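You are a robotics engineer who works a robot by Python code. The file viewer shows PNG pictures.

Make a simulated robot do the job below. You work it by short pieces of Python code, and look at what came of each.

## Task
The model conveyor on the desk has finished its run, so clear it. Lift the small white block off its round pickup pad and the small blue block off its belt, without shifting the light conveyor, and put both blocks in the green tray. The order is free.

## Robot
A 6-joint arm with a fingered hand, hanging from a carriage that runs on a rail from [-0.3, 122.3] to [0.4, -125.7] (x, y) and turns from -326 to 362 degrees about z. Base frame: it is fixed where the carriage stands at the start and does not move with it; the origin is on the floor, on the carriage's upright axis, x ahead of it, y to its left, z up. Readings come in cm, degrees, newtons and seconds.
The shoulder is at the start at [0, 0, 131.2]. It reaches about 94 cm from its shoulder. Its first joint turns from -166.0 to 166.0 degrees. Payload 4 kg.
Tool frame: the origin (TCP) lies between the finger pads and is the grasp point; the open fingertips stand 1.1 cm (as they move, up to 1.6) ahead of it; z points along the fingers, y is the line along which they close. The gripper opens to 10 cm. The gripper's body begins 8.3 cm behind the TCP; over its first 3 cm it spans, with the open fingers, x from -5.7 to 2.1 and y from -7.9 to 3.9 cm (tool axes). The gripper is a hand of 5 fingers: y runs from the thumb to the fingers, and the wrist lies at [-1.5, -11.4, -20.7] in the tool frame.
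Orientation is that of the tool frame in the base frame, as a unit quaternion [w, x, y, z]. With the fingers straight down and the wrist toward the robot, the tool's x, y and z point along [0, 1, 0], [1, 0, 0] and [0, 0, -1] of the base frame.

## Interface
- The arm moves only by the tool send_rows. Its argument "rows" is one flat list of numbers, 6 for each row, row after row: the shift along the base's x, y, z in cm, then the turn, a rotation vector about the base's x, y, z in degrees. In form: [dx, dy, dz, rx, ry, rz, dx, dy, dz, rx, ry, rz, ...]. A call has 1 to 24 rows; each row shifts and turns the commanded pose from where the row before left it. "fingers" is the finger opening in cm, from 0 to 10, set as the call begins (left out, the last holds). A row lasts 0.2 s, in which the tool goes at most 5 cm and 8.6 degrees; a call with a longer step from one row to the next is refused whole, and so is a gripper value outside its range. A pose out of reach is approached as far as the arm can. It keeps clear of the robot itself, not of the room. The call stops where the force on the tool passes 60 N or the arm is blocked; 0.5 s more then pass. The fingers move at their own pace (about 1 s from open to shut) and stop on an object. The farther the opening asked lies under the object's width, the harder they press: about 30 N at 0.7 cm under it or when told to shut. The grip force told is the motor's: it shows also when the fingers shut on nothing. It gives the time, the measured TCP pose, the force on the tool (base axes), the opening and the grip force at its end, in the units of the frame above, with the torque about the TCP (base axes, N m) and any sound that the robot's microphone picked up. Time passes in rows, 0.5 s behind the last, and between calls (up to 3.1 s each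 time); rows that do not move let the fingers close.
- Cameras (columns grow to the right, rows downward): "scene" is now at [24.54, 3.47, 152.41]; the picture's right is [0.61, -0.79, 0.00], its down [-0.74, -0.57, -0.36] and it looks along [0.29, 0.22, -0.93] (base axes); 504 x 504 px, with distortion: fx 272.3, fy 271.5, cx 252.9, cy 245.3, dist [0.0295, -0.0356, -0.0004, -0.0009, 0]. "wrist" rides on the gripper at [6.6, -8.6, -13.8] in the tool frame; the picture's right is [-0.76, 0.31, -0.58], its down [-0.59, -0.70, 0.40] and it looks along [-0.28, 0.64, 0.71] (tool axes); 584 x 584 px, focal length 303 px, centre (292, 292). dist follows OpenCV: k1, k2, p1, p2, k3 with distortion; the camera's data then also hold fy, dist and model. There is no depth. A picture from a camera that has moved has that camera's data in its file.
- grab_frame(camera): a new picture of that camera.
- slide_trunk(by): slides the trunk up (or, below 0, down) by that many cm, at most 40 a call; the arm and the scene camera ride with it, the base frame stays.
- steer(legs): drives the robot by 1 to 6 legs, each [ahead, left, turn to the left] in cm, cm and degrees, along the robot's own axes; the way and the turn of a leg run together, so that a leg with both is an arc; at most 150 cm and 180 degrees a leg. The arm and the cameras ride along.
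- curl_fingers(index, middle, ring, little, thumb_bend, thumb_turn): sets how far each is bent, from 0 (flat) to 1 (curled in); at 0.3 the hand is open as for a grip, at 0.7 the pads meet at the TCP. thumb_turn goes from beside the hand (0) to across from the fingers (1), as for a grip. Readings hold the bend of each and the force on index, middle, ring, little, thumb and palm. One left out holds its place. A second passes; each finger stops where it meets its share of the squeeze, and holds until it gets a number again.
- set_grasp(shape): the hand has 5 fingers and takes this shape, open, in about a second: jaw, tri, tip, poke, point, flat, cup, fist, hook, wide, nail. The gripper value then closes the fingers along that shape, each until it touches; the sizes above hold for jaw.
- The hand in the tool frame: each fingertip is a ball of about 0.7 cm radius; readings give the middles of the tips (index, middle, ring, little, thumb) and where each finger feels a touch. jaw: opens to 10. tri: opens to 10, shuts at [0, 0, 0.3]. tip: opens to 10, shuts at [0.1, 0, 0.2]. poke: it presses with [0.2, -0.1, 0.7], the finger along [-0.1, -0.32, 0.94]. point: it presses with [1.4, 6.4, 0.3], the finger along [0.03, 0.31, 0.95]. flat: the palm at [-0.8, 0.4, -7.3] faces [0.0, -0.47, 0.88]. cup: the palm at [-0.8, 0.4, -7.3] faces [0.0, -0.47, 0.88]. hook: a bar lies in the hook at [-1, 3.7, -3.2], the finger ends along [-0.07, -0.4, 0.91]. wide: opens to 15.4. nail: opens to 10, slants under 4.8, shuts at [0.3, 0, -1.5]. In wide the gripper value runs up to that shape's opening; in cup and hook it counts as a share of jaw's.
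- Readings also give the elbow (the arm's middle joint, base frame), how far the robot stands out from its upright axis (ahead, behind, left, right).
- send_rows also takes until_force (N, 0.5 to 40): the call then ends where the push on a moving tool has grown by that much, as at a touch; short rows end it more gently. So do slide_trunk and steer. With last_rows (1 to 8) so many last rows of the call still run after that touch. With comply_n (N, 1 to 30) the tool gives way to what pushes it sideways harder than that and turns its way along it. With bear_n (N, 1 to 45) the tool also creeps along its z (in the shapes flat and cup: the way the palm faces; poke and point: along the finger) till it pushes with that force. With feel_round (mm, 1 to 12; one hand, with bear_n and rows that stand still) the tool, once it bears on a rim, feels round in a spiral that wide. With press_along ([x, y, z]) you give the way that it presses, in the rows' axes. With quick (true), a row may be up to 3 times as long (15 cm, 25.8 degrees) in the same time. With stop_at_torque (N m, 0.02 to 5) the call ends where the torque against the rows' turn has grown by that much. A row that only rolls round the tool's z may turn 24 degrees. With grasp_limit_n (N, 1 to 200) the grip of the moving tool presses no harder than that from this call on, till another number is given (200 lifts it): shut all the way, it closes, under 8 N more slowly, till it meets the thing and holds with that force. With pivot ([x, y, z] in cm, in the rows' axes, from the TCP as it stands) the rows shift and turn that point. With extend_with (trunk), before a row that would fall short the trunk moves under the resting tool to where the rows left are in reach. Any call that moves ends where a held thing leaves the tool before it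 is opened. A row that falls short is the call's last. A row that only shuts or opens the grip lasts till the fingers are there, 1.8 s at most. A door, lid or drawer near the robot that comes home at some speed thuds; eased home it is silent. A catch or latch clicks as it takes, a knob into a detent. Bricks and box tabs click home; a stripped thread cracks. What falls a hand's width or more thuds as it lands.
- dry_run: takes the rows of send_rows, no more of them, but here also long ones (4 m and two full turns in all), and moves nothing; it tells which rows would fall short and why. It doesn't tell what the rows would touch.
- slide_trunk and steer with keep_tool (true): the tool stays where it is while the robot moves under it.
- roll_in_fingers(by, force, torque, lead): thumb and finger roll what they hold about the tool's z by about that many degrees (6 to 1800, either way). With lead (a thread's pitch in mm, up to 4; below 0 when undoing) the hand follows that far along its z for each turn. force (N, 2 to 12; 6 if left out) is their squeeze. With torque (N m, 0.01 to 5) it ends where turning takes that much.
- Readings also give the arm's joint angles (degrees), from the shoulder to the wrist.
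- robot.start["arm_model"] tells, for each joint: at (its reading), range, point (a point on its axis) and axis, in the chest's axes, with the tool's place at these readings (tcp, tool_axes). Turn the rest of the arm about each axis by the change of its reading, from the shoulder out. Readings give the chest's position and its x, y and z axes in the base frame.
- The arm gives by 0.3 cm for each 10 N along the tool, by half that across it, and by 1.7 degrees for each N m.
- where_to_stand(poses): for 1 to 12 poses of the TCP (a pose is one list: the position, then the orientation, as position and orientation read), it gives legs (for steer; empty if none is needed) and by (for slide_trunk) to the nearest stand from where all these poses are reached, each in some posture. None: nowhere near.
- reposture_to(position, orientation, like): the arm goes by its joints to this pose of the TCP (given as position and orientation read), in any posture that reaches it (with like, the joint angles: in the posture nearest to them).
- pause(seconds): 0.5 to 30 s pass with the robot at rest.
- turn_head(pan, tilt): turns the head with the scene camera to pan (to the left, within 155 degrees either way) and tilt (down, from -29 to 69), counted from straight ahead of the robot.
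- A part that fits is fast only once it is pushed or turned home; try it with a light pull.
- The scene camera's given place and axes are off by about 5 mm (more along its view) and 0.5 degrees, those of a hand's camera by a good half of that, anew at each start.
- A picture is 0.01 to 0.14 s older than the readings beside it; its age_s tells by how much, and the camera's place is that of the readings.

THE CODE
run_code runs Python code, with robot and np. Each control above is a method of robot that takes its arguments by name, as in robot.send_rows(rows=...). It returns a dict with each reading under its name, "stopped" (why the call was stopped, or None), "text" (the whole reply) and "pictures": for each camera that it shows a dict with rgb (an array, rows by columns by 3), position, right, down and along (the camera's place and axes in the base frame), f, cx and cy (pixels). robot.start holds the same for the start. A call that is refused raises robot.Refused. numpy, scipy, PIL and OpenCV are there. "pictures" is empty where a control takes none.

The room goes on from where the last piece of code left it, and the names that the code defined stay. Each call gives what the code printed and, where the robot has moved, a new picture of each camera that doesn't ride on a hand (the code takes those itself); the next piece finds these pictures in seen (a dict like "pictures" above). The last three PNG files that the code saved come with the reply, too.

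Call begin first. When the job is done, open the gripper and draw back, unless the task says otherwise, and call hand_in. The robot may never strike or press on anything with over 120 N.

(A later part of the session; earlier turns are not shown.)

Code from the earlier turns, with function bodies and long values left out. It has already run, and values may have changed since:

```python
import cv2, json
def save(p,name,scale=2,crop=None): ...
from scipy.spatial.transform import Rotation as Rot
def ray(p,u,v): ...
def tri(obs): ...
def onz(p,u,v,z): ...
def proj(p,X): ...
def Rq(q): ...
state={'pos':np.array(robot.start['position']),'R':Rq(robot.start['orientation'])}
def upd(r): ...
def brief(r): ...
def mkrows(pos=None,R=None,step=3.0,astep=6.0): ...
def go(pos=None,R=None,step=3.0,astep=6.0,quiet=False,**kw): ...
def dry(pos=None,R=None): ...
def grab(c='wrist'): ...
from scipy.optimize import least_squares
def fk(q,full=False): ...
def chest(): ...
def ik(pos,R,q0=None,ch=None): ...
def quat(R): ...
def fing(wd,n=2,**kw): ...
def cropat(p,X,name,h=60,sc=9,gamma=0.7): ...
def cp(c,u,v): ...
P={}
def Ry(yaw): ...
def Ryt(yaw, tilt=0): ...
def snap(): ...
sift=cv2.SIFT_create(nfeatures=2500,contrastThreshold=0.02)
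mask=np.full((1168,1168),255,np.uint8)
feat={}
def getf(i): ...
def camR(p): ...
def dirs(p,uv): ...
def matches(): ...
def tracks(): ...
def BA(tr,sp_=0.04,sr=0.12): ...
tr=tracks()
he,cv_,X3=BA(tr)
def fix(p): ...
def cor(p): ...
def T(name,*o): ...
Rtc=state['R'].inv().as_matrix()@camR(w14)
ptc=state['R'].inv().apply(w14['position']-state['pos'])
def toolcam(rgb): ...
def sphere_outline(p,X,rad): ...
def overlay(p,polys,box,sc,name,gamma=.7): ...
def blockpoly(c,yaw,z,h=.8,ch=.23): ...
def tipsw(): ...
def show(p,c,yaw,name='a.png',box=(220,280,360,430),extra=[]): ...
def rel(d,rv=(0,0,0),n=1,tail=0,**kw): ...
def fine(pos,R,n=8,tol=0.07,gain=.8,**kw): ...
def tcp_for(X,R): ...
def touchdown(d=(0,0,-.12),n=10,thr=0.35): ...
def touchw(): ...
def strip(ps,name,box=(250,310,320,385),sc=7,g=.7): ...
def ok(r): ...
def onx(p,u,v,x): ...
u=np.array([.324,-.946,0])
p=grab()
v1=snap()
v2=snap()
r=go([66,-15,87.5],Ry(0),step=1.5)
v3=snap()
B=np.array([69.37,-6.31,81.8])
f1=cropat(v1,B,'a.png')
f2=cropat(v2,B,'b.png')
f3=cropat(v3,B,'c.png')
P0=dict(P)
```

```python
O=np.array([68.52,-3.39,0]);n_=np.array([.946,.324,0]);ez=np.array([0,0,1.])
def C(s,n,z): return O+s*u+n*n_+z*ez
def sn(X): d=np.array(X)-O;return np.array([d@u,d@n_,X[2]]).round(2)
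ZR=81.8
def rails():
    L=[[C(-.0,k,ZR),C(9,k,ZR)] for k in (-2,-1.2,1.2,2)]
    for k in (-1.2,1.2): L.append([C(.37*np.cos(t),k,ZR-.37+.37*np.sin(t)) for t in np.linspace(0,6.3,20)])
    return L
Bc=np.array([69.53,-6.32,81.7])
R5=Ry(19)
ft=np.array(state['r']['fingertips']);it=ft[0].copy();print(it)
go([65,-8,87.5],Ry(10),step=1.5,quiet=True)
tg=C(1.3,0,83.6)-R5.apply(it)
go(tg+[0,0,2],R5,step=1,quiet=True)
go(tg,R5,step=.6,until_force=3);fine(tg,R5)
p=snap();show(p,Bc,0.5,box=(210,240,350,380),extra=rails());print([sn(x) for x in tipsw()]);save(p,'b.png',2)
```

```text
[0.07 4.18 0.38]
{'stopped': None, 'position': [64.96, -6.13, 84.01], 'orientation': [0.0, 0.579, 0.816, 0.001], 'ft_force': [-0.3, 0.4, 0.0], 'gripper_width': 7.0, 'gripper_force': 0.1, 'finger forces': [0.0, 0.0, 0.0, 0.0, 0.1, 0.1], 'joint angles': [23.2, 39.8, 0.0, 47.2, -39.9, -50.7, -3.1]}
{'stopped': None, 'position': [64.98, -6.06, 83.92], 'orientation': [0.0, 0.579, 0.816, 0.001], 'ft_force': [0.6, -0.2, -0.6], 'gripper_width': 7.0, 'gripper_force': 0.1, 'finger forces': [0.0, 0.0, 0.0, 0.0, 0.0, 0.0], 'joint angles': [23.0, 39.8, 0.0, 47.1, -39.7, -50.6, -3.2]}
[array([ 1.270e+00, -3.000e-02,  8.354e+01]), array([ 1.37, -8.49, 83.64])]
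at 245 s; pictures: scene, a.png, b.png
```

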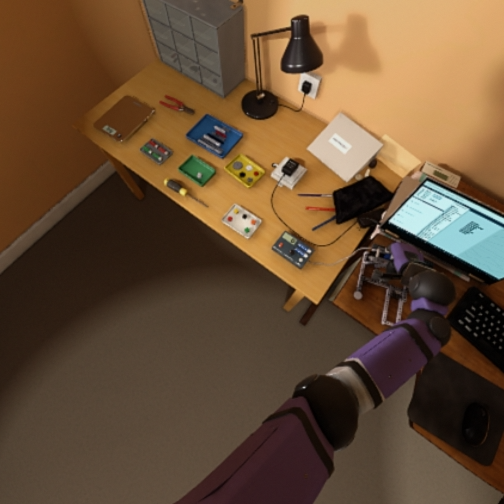

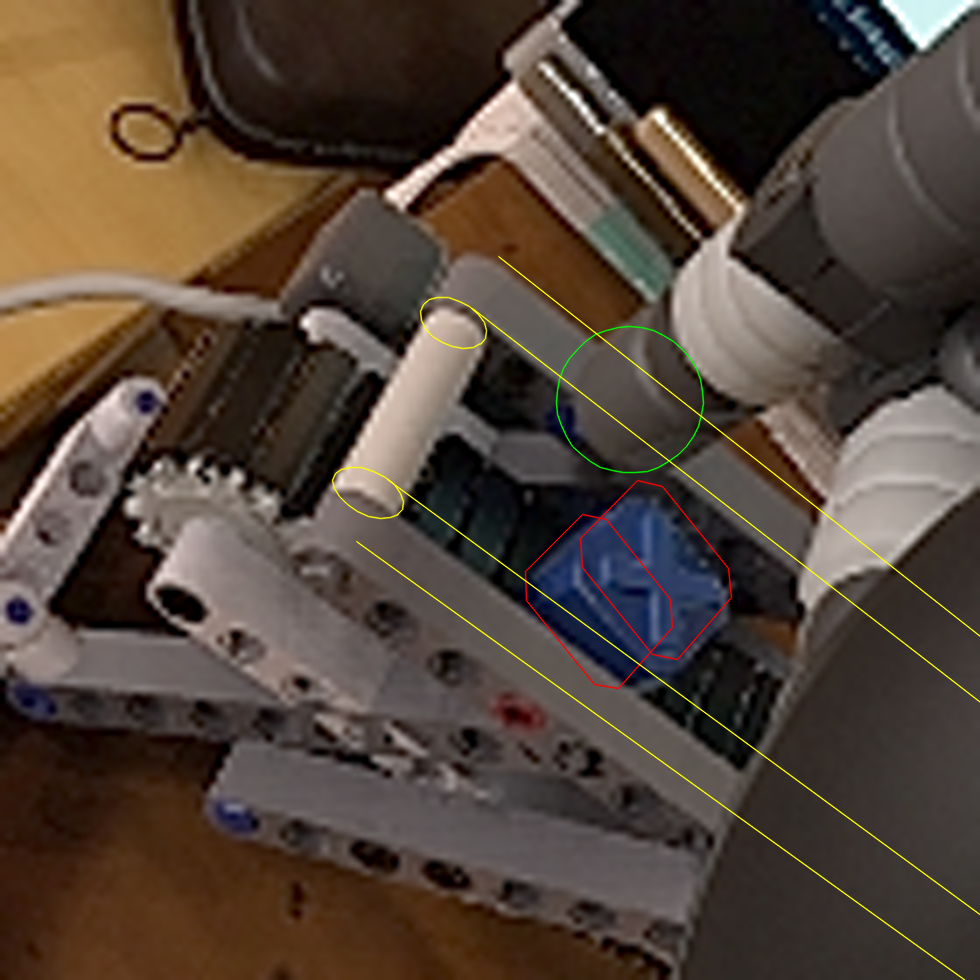

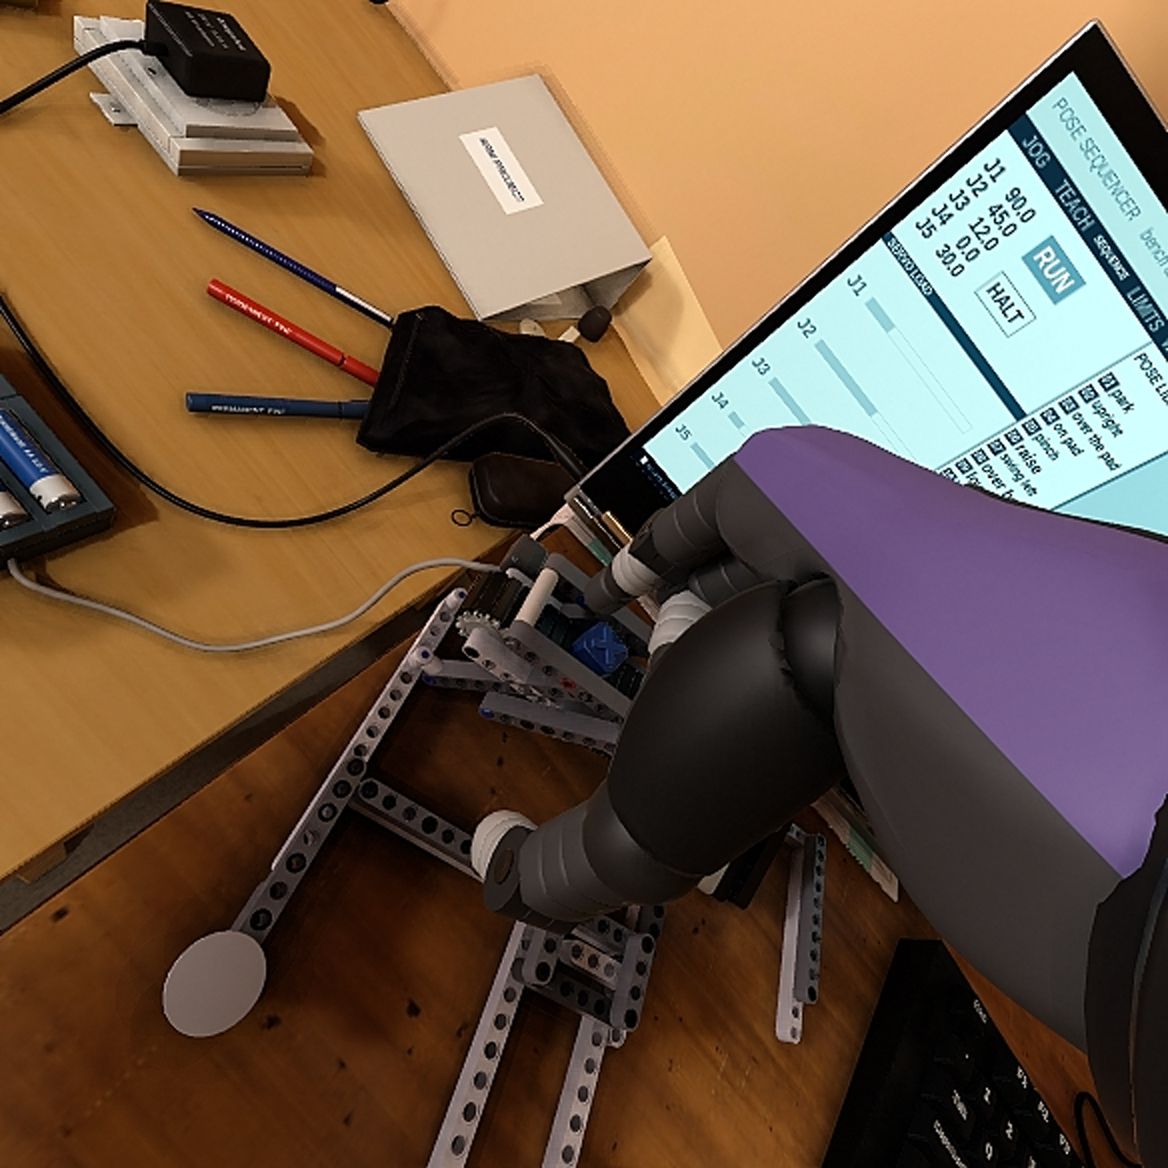

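```python
tg=C(1.25,-0.05,82.4)-R5.apply(it)
go(tg,R5,step=.4,until_force=1.5);fine(tg,R5)
def creep(tgfun,z0,z1,dz=.15,thr=.3):
    z=z0
    while z>z1:
        z-=dz;e=tgfun(z)-state['pos'];e[:2]*=.6;e[2]=np.clip(e[2],-1.5*dz,0)
        r=rel(e,until_force=2);ff=r['finger forces']
        print([sn(x) for x in tipsw()],ff,[None if t is None else sn(t) for t in touchw()],r['stopped'])
        if max(ff)>thr or r['stopped']: break
    return r
r=creep(lambda z:C(1.25,-0.05,z)-R5.apply(it),82.4,81.4)
p=grab();show(p,Bc,0.5,box=(210,240,350,380),extra=rails())
```

```text
{'stopped': None, 'position': [65.23, -5.78, 82.86], 'orientation': [0.0, 0.579, 0.816, 0.001], 'ft_force': [0.4, -0.6, 0.7], 'gripper_width': 7.0, 'gripper_force': 0.0, 'finger forces': [0.0, 0.0, 0.0, 0.0, 0.0, 0.1], 'joint angles': [22.7, 39.9, 0.0, 44.8, -37.8, -48.9, -5.2]}
{'stopped': None, 'position': [64.8, -6.07, 82.84], 'orientation': [0.0, 0.579, 0.816, 0.001], 'ft_force': [-0.4, 0.8, 0.5], 'gripper_width': 7.0, 'gripper_force': 0.0, 'finger forces': [0.0, 0.0, 0.0, 0.0, 0.0, 0.0], 'joint angles': [22.9, 39.6, 0.0, 45.3, -38.1, -49.0, -5.1]}
[array([ 1.190e+00, -6.000e-02,  8.221e+01]), array([ 1.28, -8.52, 82.31])] [0.1, 0.0, 0.0, 0.0, 0.0, 0.0] [] None
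[array([ 1.330e+00, -3.000e-02,  8.204e+01]), array([ 1.42, -8.49, 82.14])] [0.0, 0.0, 0.0, 0.1, 0.0, 0.1] [] None
[array([ 1.09,  0.12, 82.21]), array([ 1.19, -8.34, 82.31])] [0.0, 0.1, 0.0, 0.1, 0.0, 0.1] [] None
[array([1.290e+00, 5.000e-02, 8.186e+01]), array([ 1.38, -8.41, 81.96])] [0.0, 0.1, 0.1, 0.0, 0.0, 0.0] [] None
[array([ 1.21, -0.16, 81.69]), array([ 1.3 , -8.62, 81.79])] [0.1, 0.0, 0.0, 0.0, 0.0, 0.0] [] None
[array([ 1.38, -0.11, 81.5 ]), array([ 1.48, -8.57, 81.6 ])] [0.1, 0.1, 0.1, 0.0, 0.1, 0.0] [] None
[array([ 1.160e+00, -6.000e-02,  8.129e+01]), array([ 1.25, -8.51, 81.39])] [0.1, 0.0, 0.0, 0.0, 0.0, 0.0] [] None
at 254 s; pictures: scene, a.png
```

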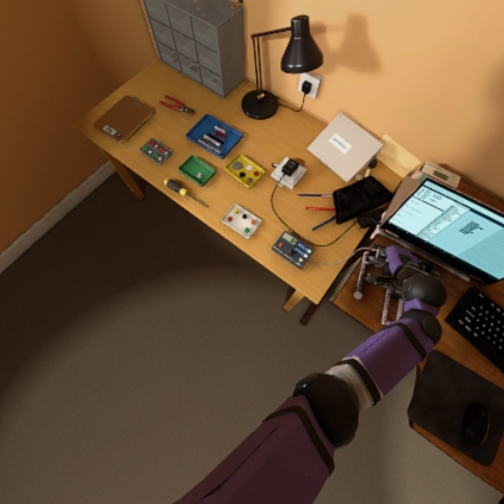

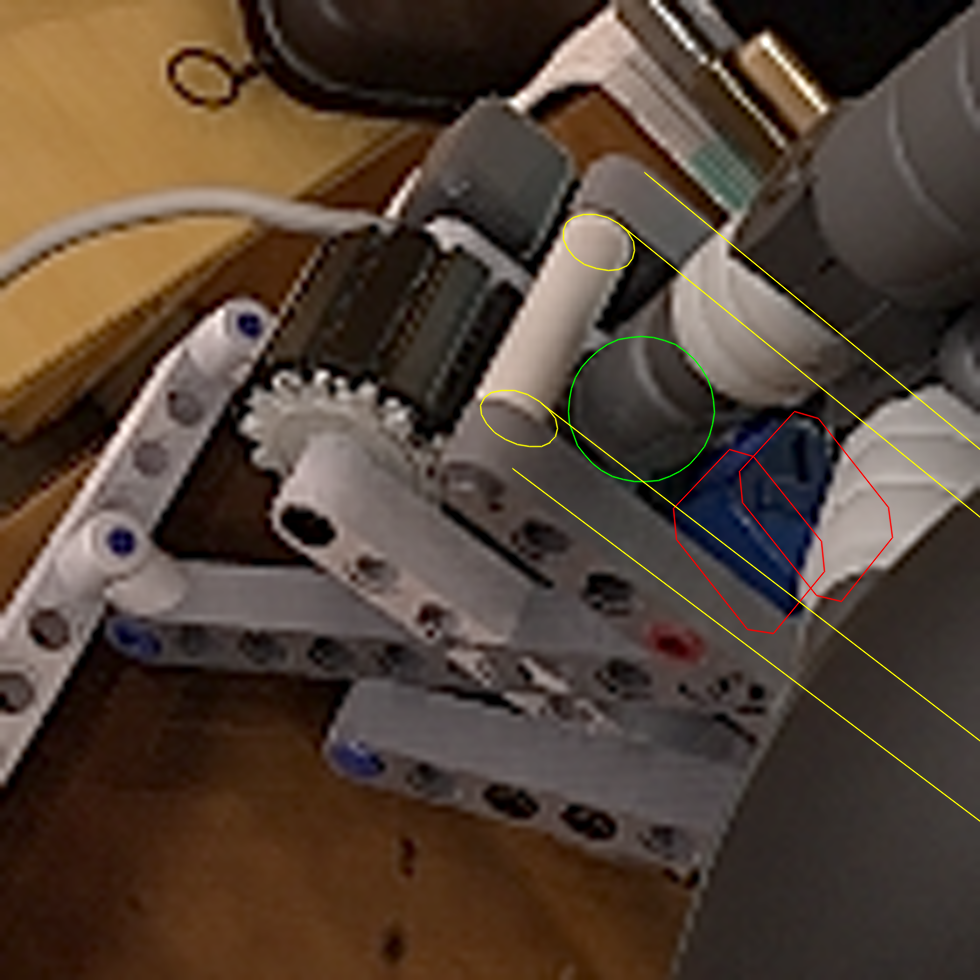

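```python
def status(): r=state['r'];print([sn(x) for x in tipsw()],r['finger forces'],r['ft_force'],[None if t is None else sn(t) for t in touchw()],r['stopped'])
np.set_printoptions(suppress=True)
r=rel(1.6*u+.06*n_+.08*ez,n=10,until_force=1.5);status()
pp1=grab()
r=rel(-.3*u,n=2,until_force=1.5);status()
r=rel(2.5*ez,n=5);status()
go([68,-9,86.5],Ry(5),step=1,quiet=True);v4=snap()
show(v4,Bc,0.5,box=(150,280,290,420),extra=rails())
overlay(fix(pp1),[([proj(fix(pp1),X) for X in L],(255,255,0)) for L in []],(210,240,350,380),7,'b.png')
```

```text
[array([ 2.69,  0.12, 81.43]), array([ 2.78, -8.34, 81.53])] [0.0, 0.0, 0.0, 0.0, 0.1, 0.1] [0.4, 1.1, -0.4] [] None
[array([ 2.34, -0.05, 81.55]), array([ 2.44, -8.51, 81.65])] [0.0, 0.1, 0.1, 0.0, 0.0, 0.1] [0.3, 0.9, 1.1] [] None
[array([ 2.47, -0.1 , 83.86]), array([ 2.49, -8.56, 83.96])] [0.0, 0.0, 0.1, 0.0, 0.1, 0.0] [0.0, 1.7, 0.2] [] None
at 261 s; pictures: scene, a.png, b.png
```

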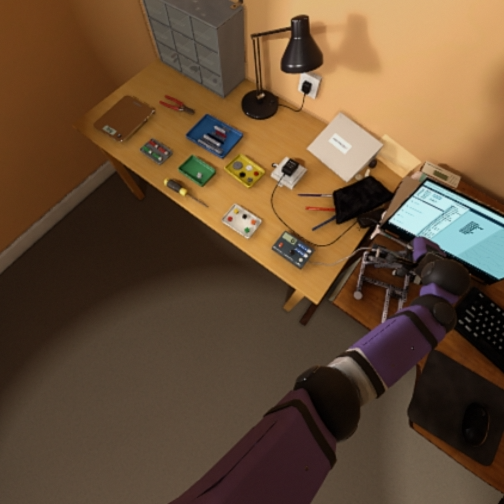

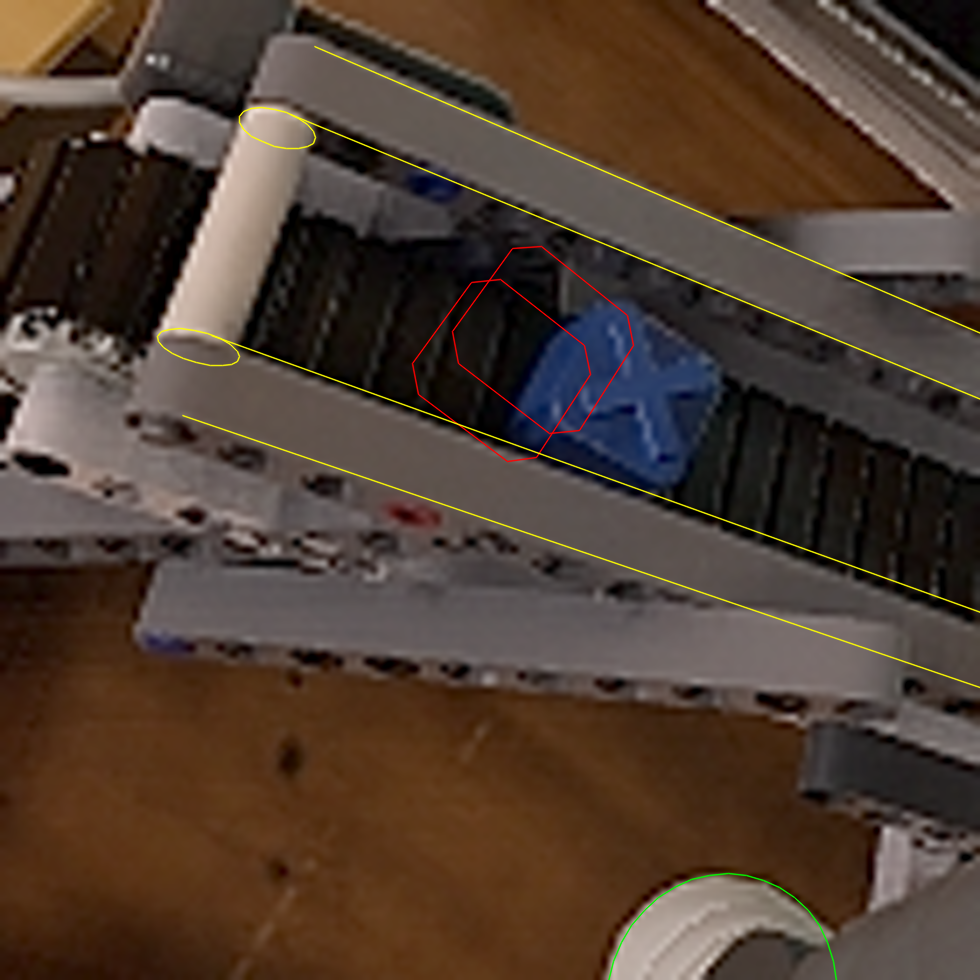

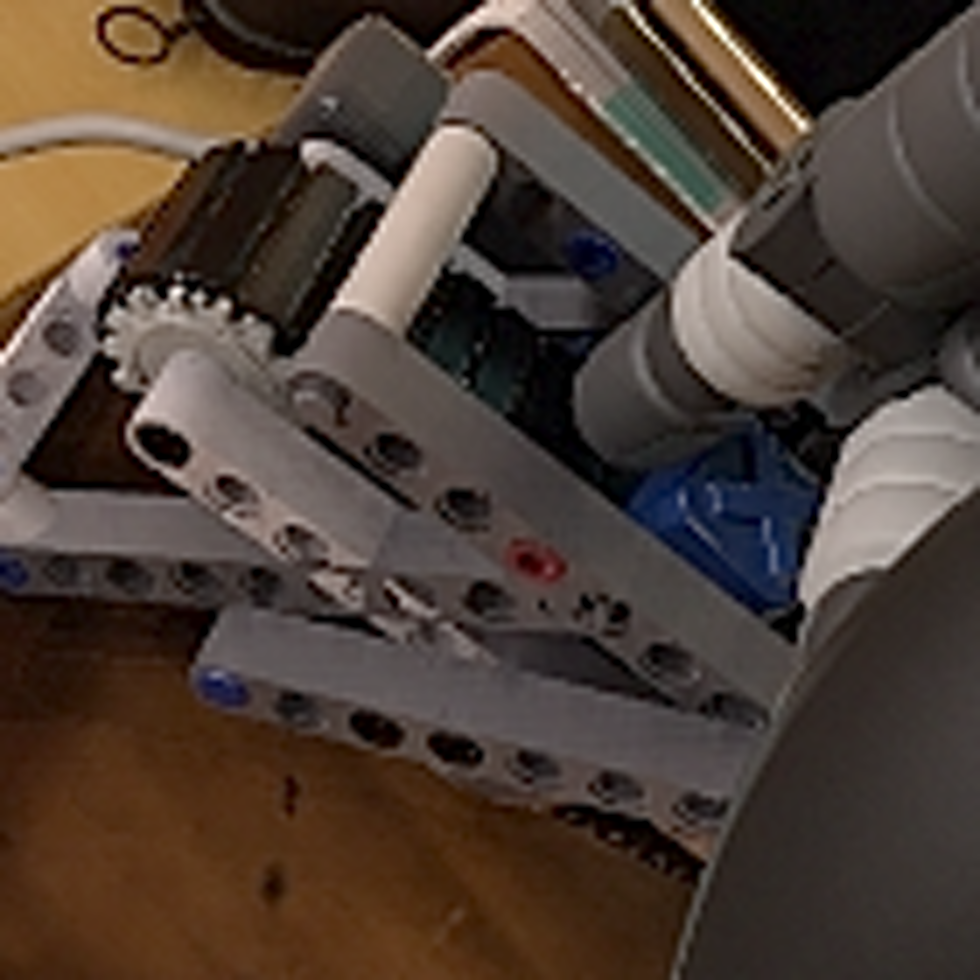

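```python
def pix(p,box,sc,U,V,z): return onz(cor(p),box[0]+(U+.5)/sc-.5,box[1]+(V+.5)/sc-.5,z)
bx=(150,280)
print('centre',sn(pix(v4,bx,7,642,393,81.8)),[sn(pix(v4,bx,7,a,b,81.7)) for a,b in ((622,303),(721,383),(672,483),(556,402))])
tg=C(2.0,-0.1,83.6)-R5.apply(it)
go(tg+[0,0,1.5],R5,step=1,quiet=True)
tg=C(2.0,-0.1,82.6)-R5.apply(it)
go(tg,R5,step=.5,until_force=1.5,quiet=True);fine(tg,R5,tol=.09);status()
r=rel([0,0,-1.15],n=6,until_force=1.5);status()
e=sn(tipsw()[0])
if max(r['finger forces'])<.3 and not r['stopped']:
    r=rel((4.3-e[0])*u+(-0.08-e[1])*.7*n_+(81.42-e[2])*.7*ez,n=14,until_force=1.5);status()
    r=rel(-.3*u,n=2,until_force=1.5);status()
r=rel(2.5*ez,n=5);status()
go([68.5,-10.5,86.5],Ry(5),step=1,quiet=True);v5=snap()
show(v5,Bc,0.5,box=(130,270,290,410),extra=rails())
```

```text
centre [ 4.2  -0.22 81.8 ] [array([ 3.81,  0.69, 81.7 ]), array([ 5.09,  0.26, 81.7 ]), array([ 4.78, -0.98, 81.7 ]), array([ 3.38, -0.6 , 81.7 ])]
{'stopped': None, 'position': [65.22, -6.66, 83.04], 'orientation': [0.001, 0.582, 0.813, 0.002], 'ft_force': [-0.1, 0.1, 1.0], 'gripper_width': 7.0, 'gripper_force': 0.1, 'finger forces': [0.0, 0.1, 0.0, 0.1, 0.0, 0.0], 'joint angles': [23.4, 40.2, 0.0, 44.6, -37.9, -48.8, -5.3]}
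[array([ 1.96,  0.  , 82.68]), array([ 1.99, -8.46, 82.76])] [0.0, 0.1, 0.0, 0.1, 0.0, 0.0] [-0.1, 0.1, 1.0] [] None
[array([ 1.97, -0.13, 81.64]), array([ 1.99, -8.59, 81.72])] [0.1, 0.0, 0.0, 0.0, 0.0, 0.0] [-0.1, -0.3, -0.7] [] None
[array([ 4.42, -0.1 , 81.52]), array([ 4.45, -8.56, 81.6 ])] [0.1, 0.0, 0.0, 0.0, 0.0, 0.1] [-0.4, -0.5, 1.4] [] None
[array([ 4.12, -0.17, 81.43]), array([ 4.15, -8.63, 81.51])] [0.0, 0.0, 0.1, 0.1, 0.0, 0.0] [-0.3, 0.7, 0.4] [] None
[array([ 4.04, -0.08, 83.98]), array([ 4.06, -8.54, 84.06])] [0.1, 0.1, 0.0, 0.1, 0.0, 0.0] [0.8, -0.2, -0.5] [] None
at 276 s; pictures: scene, a.png
```

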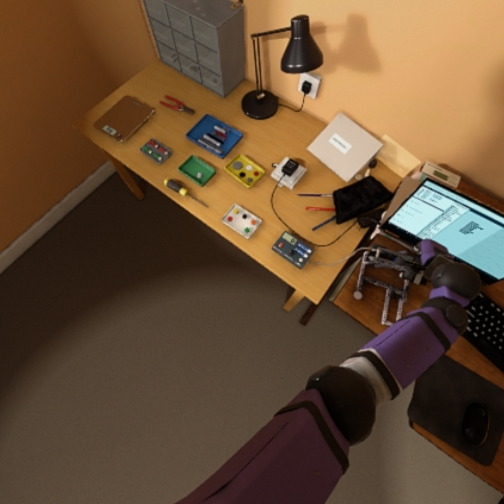

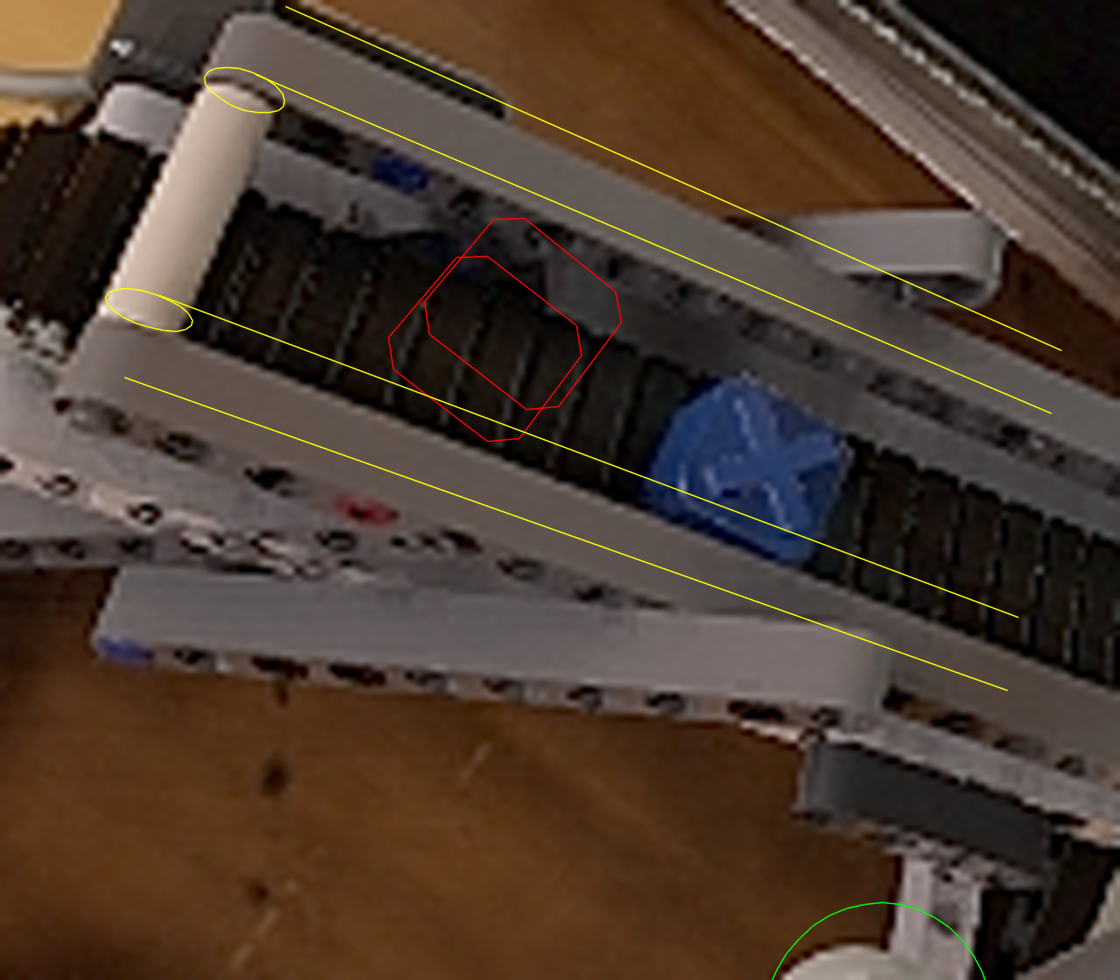

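```python
def camchk(p):
    pp=state['pos']+state['R'].apply(ptc);RR=state['R'].as_matrix()@Rtc
    print('dpos',(p['position']-pp).round(2),'drot',Rot.from_matrix(camR(p)@RR.T).as_rotvec(degrees=True).round(2),p.get('age_s'))
camchk(v5);print(state['r']['text'])
v6=snap();camchk(v6);print(state['r']['fingertips'],state['pos'])
show(v6,Bc,0.5,box=(130,270,290,420),extra=rails())
```

```text
dpos [-0.29  0.03 -0.16] drot [ 0.01 -0.01  0.04] 0.048
time_s: 275.7
position: [68.62, -10.59, 86.59]
orientation: [-0.002, 0.673, 0.739, -0.002]
ft_force: [-0.2, 0.6, -0.8]
mean force: [0.13, 0.08, 0.13]
torque: [0.0, 0.01, 0.02]
gripper_width: 7.0
gripper_force: 0.0
shape: tip
bend: [0.42, 0.91, 0.94, 0.96, 0.42, 1.0]
finger forces: [0.0, 0.1, 0.0, 0.0, 0.0, 0.0]
fingertips: [[0.07, 4.18, 0.38], [-0.96, -1.19, -3.32], [-2.43, -1.77, -4.1], [-3.23, -1.65, -4.82], [0.03, -4.28, 0.26]]
joint angles: [22.3, 44.7, 0.0, 42.5, -26.0, -50.8, -1.9]
elbow: [26.77, -4.44, 112.54]
trunk travel left (down, up): [-47.5, 12.5]
robot x, y, heading: [-0.23, 6.33, 0.1]
stands out: [73.5, 9.8, 10.8, 25.0]
chest position: [0.0, 6.42, 136.23]
chest axes: [[1.0, 0.0025, 0.0], [-0.0025, 1.0, 0.0], [0.0, 0.0, 1.0]]
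head pan, tilt: [37.4, 68.8]
dpos [-0.29  0.03 -0.16] drot [ 0.02 -0.01  0.05] 0.027
[[0.07, 4.18, 0.38], [-0.96, -1.19, -3.32], [-2.43, -1.77, -4.1], [-3.23, -1.65, -4.82], [0.03, -4.28, 0.26]] [ 68.61 -10.58  86.58]
at 276 s; pictures: scene, a.png
```

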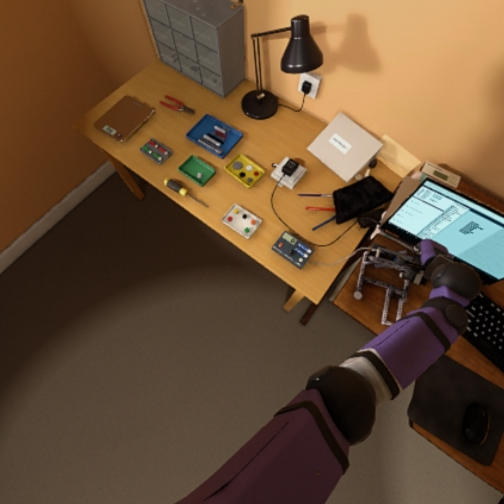

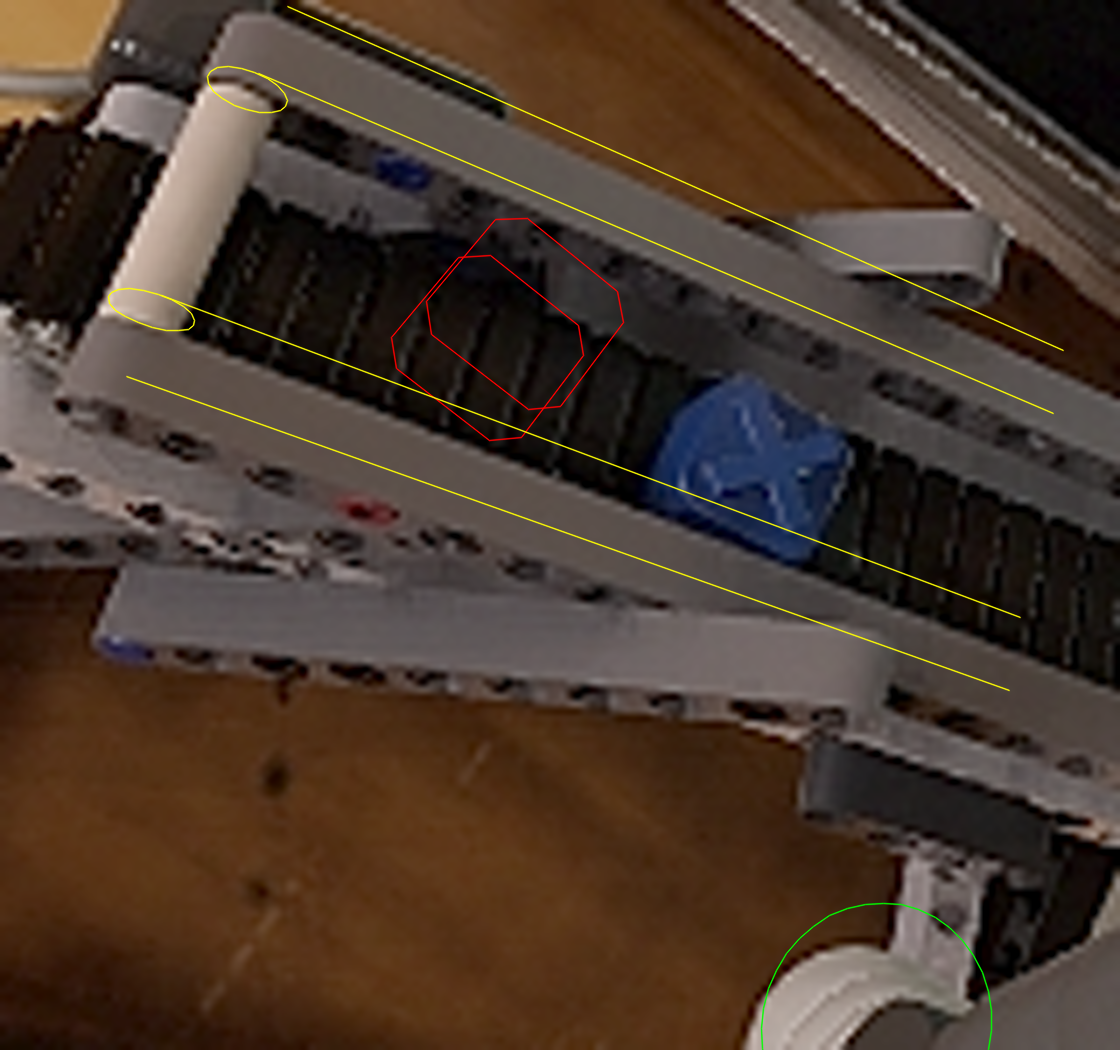

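```python
# map: 3D points with descriptors from the bundle adjustment
MP=[];MD=[]
for (X,obs),Xa in zip(tr,X3):
    for i,uu,vv in obs:
        k=np.argmin(np.abs(feat[i][0]-[uu,vv]).sum(1));MP.append(Xa);MD.append(feat[i][1][k])
MP=np.array(MP);MD=np.array(MD)
def feats(p):
    g=cv2.cvtColor(p['rgb'],cv2.COLOR_RGB2GRAY);g=(255*(g/255.)**0.65).astype(np.uint8)
    g=cv2.resize(g,None,fx=2,fy=2,interpolation=cv2.INTER_CUBIC)
    k,d=sift.detectAndCompute(g,mask);d=np.sqrt(d/np.maximum(d.sum(1,keepdims=True),1e-6))
    return (np.array([x.pt for x in k])-0.25+.5)/2-.5,d
def loc(p,verbose=True):
    q=fix(p);R0=camR(q);C0=q['position'];kp,d=feats(p)
    c=(MP-C0)@R0;uv=q['f']*c[:,:2]/c[:,2:]+[q['cx'],q['cy']]
    S=MD@d.T;S[np.linalg.norm(uv[:,None]-kp[None],axis=2)>12]=0
    j=S.argmax(1);g=(S.max(1)>0.88)&(c[:,2]>0)
    pairs={(tuple(MP[i]),j[i]) for i in np.where(g)[0]}
    X=np.array([a for a,_ in pairs]);U=kp[[b for _,b in pairs]]
    def res(x,rob=True):
        R=R0@Rot.from_rotvec(np.radians(x[3:])).as_matrix();c=(X-C0-x[:3])@R
        e=(q['f']*c[:,:2]/c[:,2:]+[q['cx'],q['cy']]-U)
        if not rob: return np.linalg.norm(e,axis=1)
        return np.r_[e.ravel()/.5,x[:3]/.3,x[3:]/.15]
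    x=least_squares(res,np.zeros(6),loss='soft_l1').x
    x=least_squares(res,x,loss='cauchy').x
    e=res(x,False);R=R0@Rot.from_rotvec(np.radians(x[3:])).as_matrix()
    if verbose: print('loc: n',len(X),'inl',(e<1).sum(),'dx',x.round(2))
    return dict(q,position=C0+x[:3],right=R[:,0],down=R[:,1],along=R[:,2],inl=(X[e<1],U[e<1]))
O=np.array([68.36,-3.38,0]);ZR=81.87
for v in (v1,v2,v3,v4,v6): l=loc(v)
l4,l6=loc(v4),loc(v6)
def pixl(q,box,sc,U,V,z): return onz(q,box[0]+(U+.5)/sc-.5,box[1]+(V+.5)/sc-.5,z)
bx=(130,270)
cs=[pixl(l6,bx,7,a,b,81.75) for a,b in ((745,378),(852,458),(800,555),(685,480))]
print('centre',sn(pixl(l6,bx,7,772,466,81.85)),[sn(c) for c in cs])
Bc=np.mean(cs,0);d1_=cs[1]-cs[3];d2_=cs[0]-cs[2];yb=(np.degrees(np.arctan2(d1_[1],d1_[0]))+45+np.degrees(np.arctan2(d2_[1],d2_[0]))-45)/2;print(Bc,yb)
def showl(q,c,yaw,box,name='a.png',extra=[],h=1.02):
    overlay(q,[([proj(q,X) for X in blockpoly(c,yaw,z)],(255,0,0)) for z in (c[2],c[2]-h)]+[([proj(q,X) for X in L],(255,255,0)) for L in rails()+extra],box,7,name)
showl(l6,Bc,yb,(130,270,290,420))
```

```text
loc: n 982 inl 559 dx [-0.01 -0.04 -0.01 -0.04 -0.11 -0.06]
loc: n 649 inl 452 dx [-0.07 -0.03  0.   -0.07 -0.01 -0.03]
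loc: n 633 inl 352 dx [-0.08  0.12 -0.   -0.05  0.08 -0.05]
loc: n 664 inl 437 dx [-0.03 -0.02 -0.06 -0.04 -0.06 -0.09]
loc: n 645 inl 421 dx [ 0.12  0.03 -0.02  0.08  0.03  0.03]
loc: n 664 inl 437 dx [-0.03 -0.02 -0.06 -0.04 -0.06 -0.09]
loc: n 645 inl 421 dx [ 0.12  0.03 -0.02  0.08  0.03  0.03]
centre [ 5.94 -0.35 81.85] [array([ 5.47,  0.49, 81.75]), array([ 6.82,  0.11, 81.75]), array([ 6.49, -1.09, 81.75]), array([ 5.13, -0.77, 81.75])]
[69.9975 -9.1375 81.75  ] 3.8780518564770645
at 276 s; pictures: a.png
```

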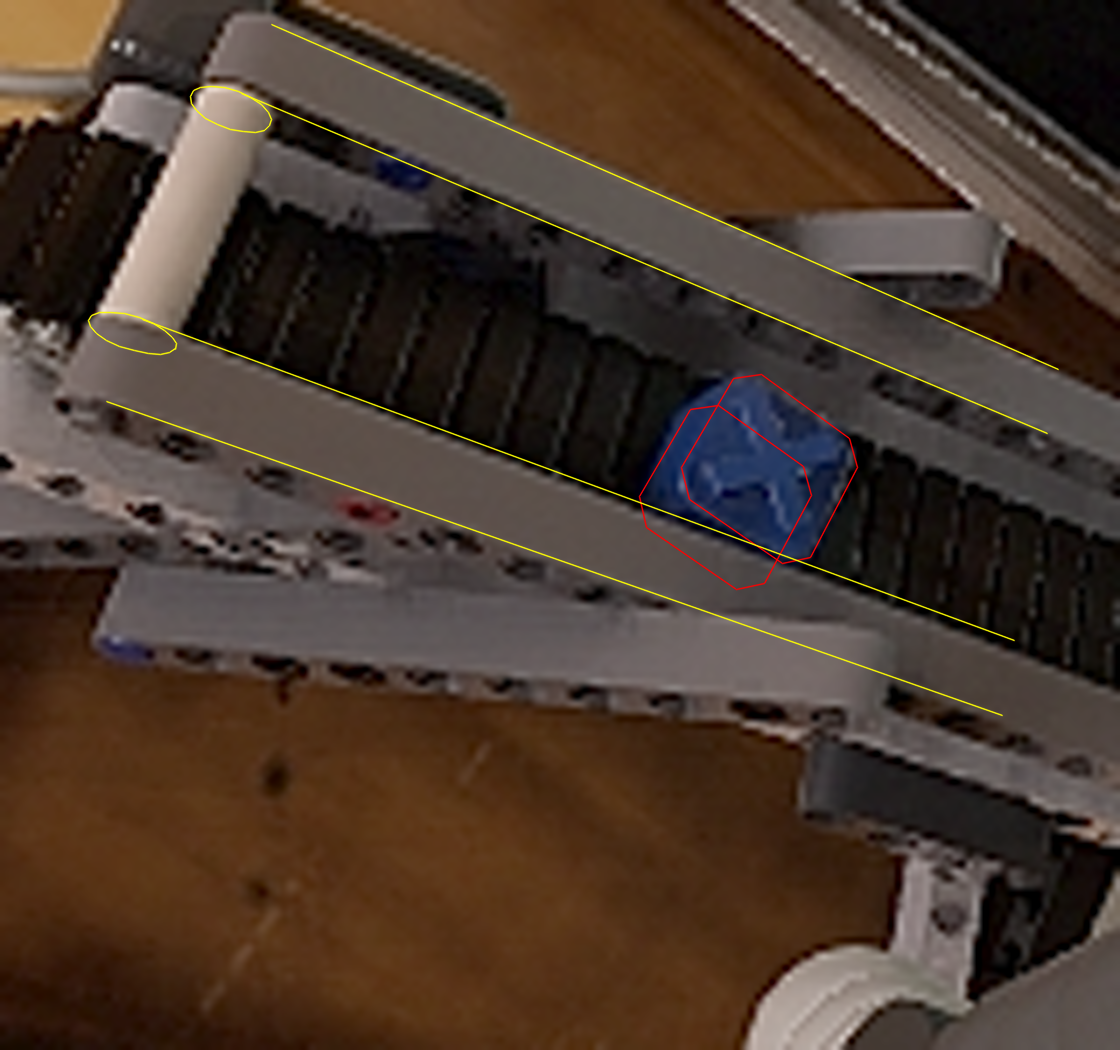

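```python
R6=Ryt(-75.5,5)
G=np.array([70.0,-9.1,80.1])
for cy in (6.4,12):
  for cz in (122,118,114):
    ch=(np.array([0,cy,cz]),np.eye(3))
    print(cy,cz,[ik(X,R6,[0,60,0,20,60,-50,0],ch) for X in (G,G+[0,0,6])],ik([67,-8,86],R6,[0,60,0,20,60,-50,0],ch))
for cz in (136,130,124,118):
    ch=(np.array([0,11,cz]),np.eye(3))
    print(cz,[ik([66,-7,86.5],Ryt(y,5),[0,40,0,50,40,-50,0],ch) for y in (-30,-55,-75)])
```

```text
6.4 122 [(array([ -0.8,  69.7,   0. ,   3.8,  52.6, -44.5,  30.6]), 0.27), (array([ -1.7,  68.8,   0. ,  17.7,  66.4, -51.4,  13.6]), 0.0)] (array([ -3.3,  60.7,   0. ,  36.2,  81.3, -54.3,  -3. ]), 0.0)
6.4 118 [(array([ -1.5,  68.3,   0. ,  14.7,  62.4, -49.9,  18.5]), 0.0), (array([ -2. ,  71.3,   0. ,  20.2,  72.7, -53.2,   6. ]), 0.0)] (array([ -3.2,  65.9,   0. ,  32.4,  84. , -54.6,  -6.2]), 0.76)
6.4 114 [(array([ -1.8,  69.8,   0. ,  19.3,  69.7, -52.4,   9.5]), 0.0), (array([ -2.1,  75. ,   0. ,  19.9,  77.4, -54.1,   0.3]), 0.0)] (array([ -3.2,  73.3,   0. ,  23.7,  84. , -54.6,  -5.7]), 1.66)
12 122 [(array([  4.5,  69.3,   0. ,   5. ,  48.6, -43.7,  28.7]), 0.47), (array([  3.6,  69.3,   0. ,  16.5,  60.5, -50.8,  14.3]), 0.0)] (array([  2.1,  60.4,   0. ,  36.5,  75.9, -54.9,  -2.9]), 0.0)
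12 118 [(array([  3.9,  69.5,   0. ,  12.3,  56.2, -48.7,  19.6]), 0.0), (array([  3.3,  71.5,   0. ,  19.7,  67. , -53.2,   6.5]), 0.0)] (array([  1.9,  63.9,   0. ,  37.4,  82.2, -55.8, -10.4]), 0.0)
12 114 [(array([  3.4,  70.2,   0. ,  18.6,  64. , -52.2,  10.1]), 0.0), (array([  3.1,  75. ,   0. ,  19.7,  71.8, -54.4,   0.8]), 0.0)] (array([  2. ,  69.7,   0. ,  32.3,  84. , -56. , -12.5]), 0.74)
136 [(array([ 14. ,  33.6,   0. ,  62.6,  11. , -58.9,   6.3]), 0.0), (array([  5.1,  40.2,   0. ,  50.9,  44.4, -53.6,   6.9]), 0.0), (array([  1.4,  53.2,   0. ,  24.9,  54.6, -46.8,  24.5]), 0.0)]
130 [(array([ 13.3,  34.8,   0. ,  71.2,  16.8, -68.3,   0.7]), 0.0), (array([  4. ,  42.7,   0. ,  58. ,  56.7, -59.5,  -6.5]), 0.0), (array([  0.6,  53.3,   0. ,  36.5,  67.6, -52.6,   8.6]), 0.0)]
124 [(array([ 11.5,  38.4,   0. ,  76.1,  30.9, -75.9, -12.3]), 0.0), (array([  3.2,  47.6,   0. ,  61. ,  70.7, -62.9, -21.5]), 0.0), (array([  0.2,  57. ,   0. ,  41.2,  79. , -55. ,  -5.1]), 0.0)]
118 [(array([  8.6,  46.6,   0. ,  74.7,  60.4, -79.8, -39.9]), 0.0), (array([  2.8,  54.2,   0. ,  61. ,  84. , -64.2, -36. ]), 0.07), (array([  0.3,  64.4,   0. ,  36.7,  84. , -55.6, -11.2]), 1.14)]
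at 276 s; pictures: none, as the robot has not moved
```

```python
R6=Ryt(-75.5,6)
go([67,-9,88],Ry(0),step=1.5,quiet=True)
r=upd(robot.set_grasp(shape='nail'));r=fing(2.6,5);print(r['fingertips'])
r=upd(robot.steer(legs=[[0,2.5,0]]));print(r['robot x, y, heading'])
r=go([67,-7,88],Ryt(-45,6),step=1.5,astep=4)
r=upd(robot.slide_trunk(by=-9,keep_tool=True));brief(r)
r=go([68,-8,86.5],R6,step=1,astep=4)
v7=snap()
r=upd(robot.slide_trunk(by=-4,keep_tool=True));brief(r)
r=go([69.8,-9,85],R6,step=.7,astep=4)
r=upd(robot.slide_trunk(by=-5,keep_tool=True));brief(r);print(r['chest position'])
v8=snap();l7,l8=loc(v7),loc(v8)
showl(l7,Bc,yb,(160,260,320,420),'a.png');showl(l8,Bc,yb,(180,280,340,440),'b.png');save(v8,'c.png',2)
```

```text
[[0.3, 2.11, -1.38], [-0.94, -1.0, -3.25], [-2.21, -1.7, -4.12], [-3.39, -1.52, -4.98], [0.21, -2.09, -1.55]]
[-0.03, 8.64, -0.0]
{'stopped': None, 'position': [67.08, -7.06, 87.81], 'orientation': [-0.018, 0.921, 0.385, 0.049], 'ft_force': [-0.3, 0.3, -0.2], 'gripper_width': 2.63, 'gripper_force': 0.1, 'finger forces': [0.0, 0.1, 0.0, 0.1, 0.1, 0.0], 'joint angles': [6.3, 37.4, 0.0, 57.9, 34.7, -56.8, 4.9]}
{'stopped': None, 'position': [67.13, -7.11, 87.99], 'orientation': [-0.018, 0.922, 0.385, 0.048], 'ft_force': [-0.7, -0.2, 0.6], 'gripper_width': 2.63, 'gripper_force': 0.1, 'finger forces': [0.0, 0.0, 0.0, 0.0, 0.0, 0.1], 'joint angles': [4.4, 42.6, 0.0, 65.9, 54.4, -66.1, -15.3]}
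{'stopped': None, 'position': [68.0, -7.96, 86.32], 'orientation': [-0.012, 0.991, 0.124, 0.052], 'ft_force': [0.2, 0.1, 0.2], 'gripper_width': 2.63, 'gripper_force': 0.0, 'finger forces': [0.0, 0.0, 0.0, 0.0, 0.1, 0.1], 'joint angles': [0.0, 58.5, 0.0, 30.2, 66.2, -52.5, 12.1]}
{'stopped': None, 'position': [67.99, -7.97, 86.36], 'orientation': [-0.011, 0.991, 0.124, 0.053], 'ft_force': [1.0, 0.1, -0.6], 'gripper_width': 2.63, 'gripper_force': 0.1, 'finger forces': [0.0, 0.1, 0.0, 0.0, 0.0, 0.1], 'joint angles': [-0.4, 60.9, 0.0, 33.6, 73.9, -54.5, 2.9]}
{'stopped': None, 'position': [69.64, -9.11, 84.89], 'orientation': [-0.005, 0.991, 0.125, 0.047], 'ft_force': [-0.8, 0.4, 0.1], 'gripper_width': 2.63, 'gripper_force': 0.1, 'finger forces': [0.1, 0.0, 0.0, 0.0, 0.1, 0.0], 'joint angles': [1.0, 66.2, 0.0, 18.5, 61.5, -50.2, 16.9]}
{'stopped': None, 'position': [69.81, -9.11, 85.13], 'orientation': [-0.004, 0.991, 0.124, 0.05], 'ft_force': [-1.1, 0.2, -0.9], 'gripper_width': 2.63, 'gripper_force': 0.1, 'finger forces': [0.0, 0.0, 0.0, 0.1, 0.1, 0.0], 'joint angles': [0.9, 66.2, 0.0, 20.3, 63.4, -51.0, 14.4]}
[-0.05, 8.97, 122.47]
loc: n 279 inl 86 dx [-0.12 -0.02  0.03 -0.05  0.03 -0.06]
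loc: n 232 inl 66 dx [-0.   -0.02 -0.02 -0.04  0.13  0.06]
at 295 s; pictures: scene, a.png, b.png, c.png
```

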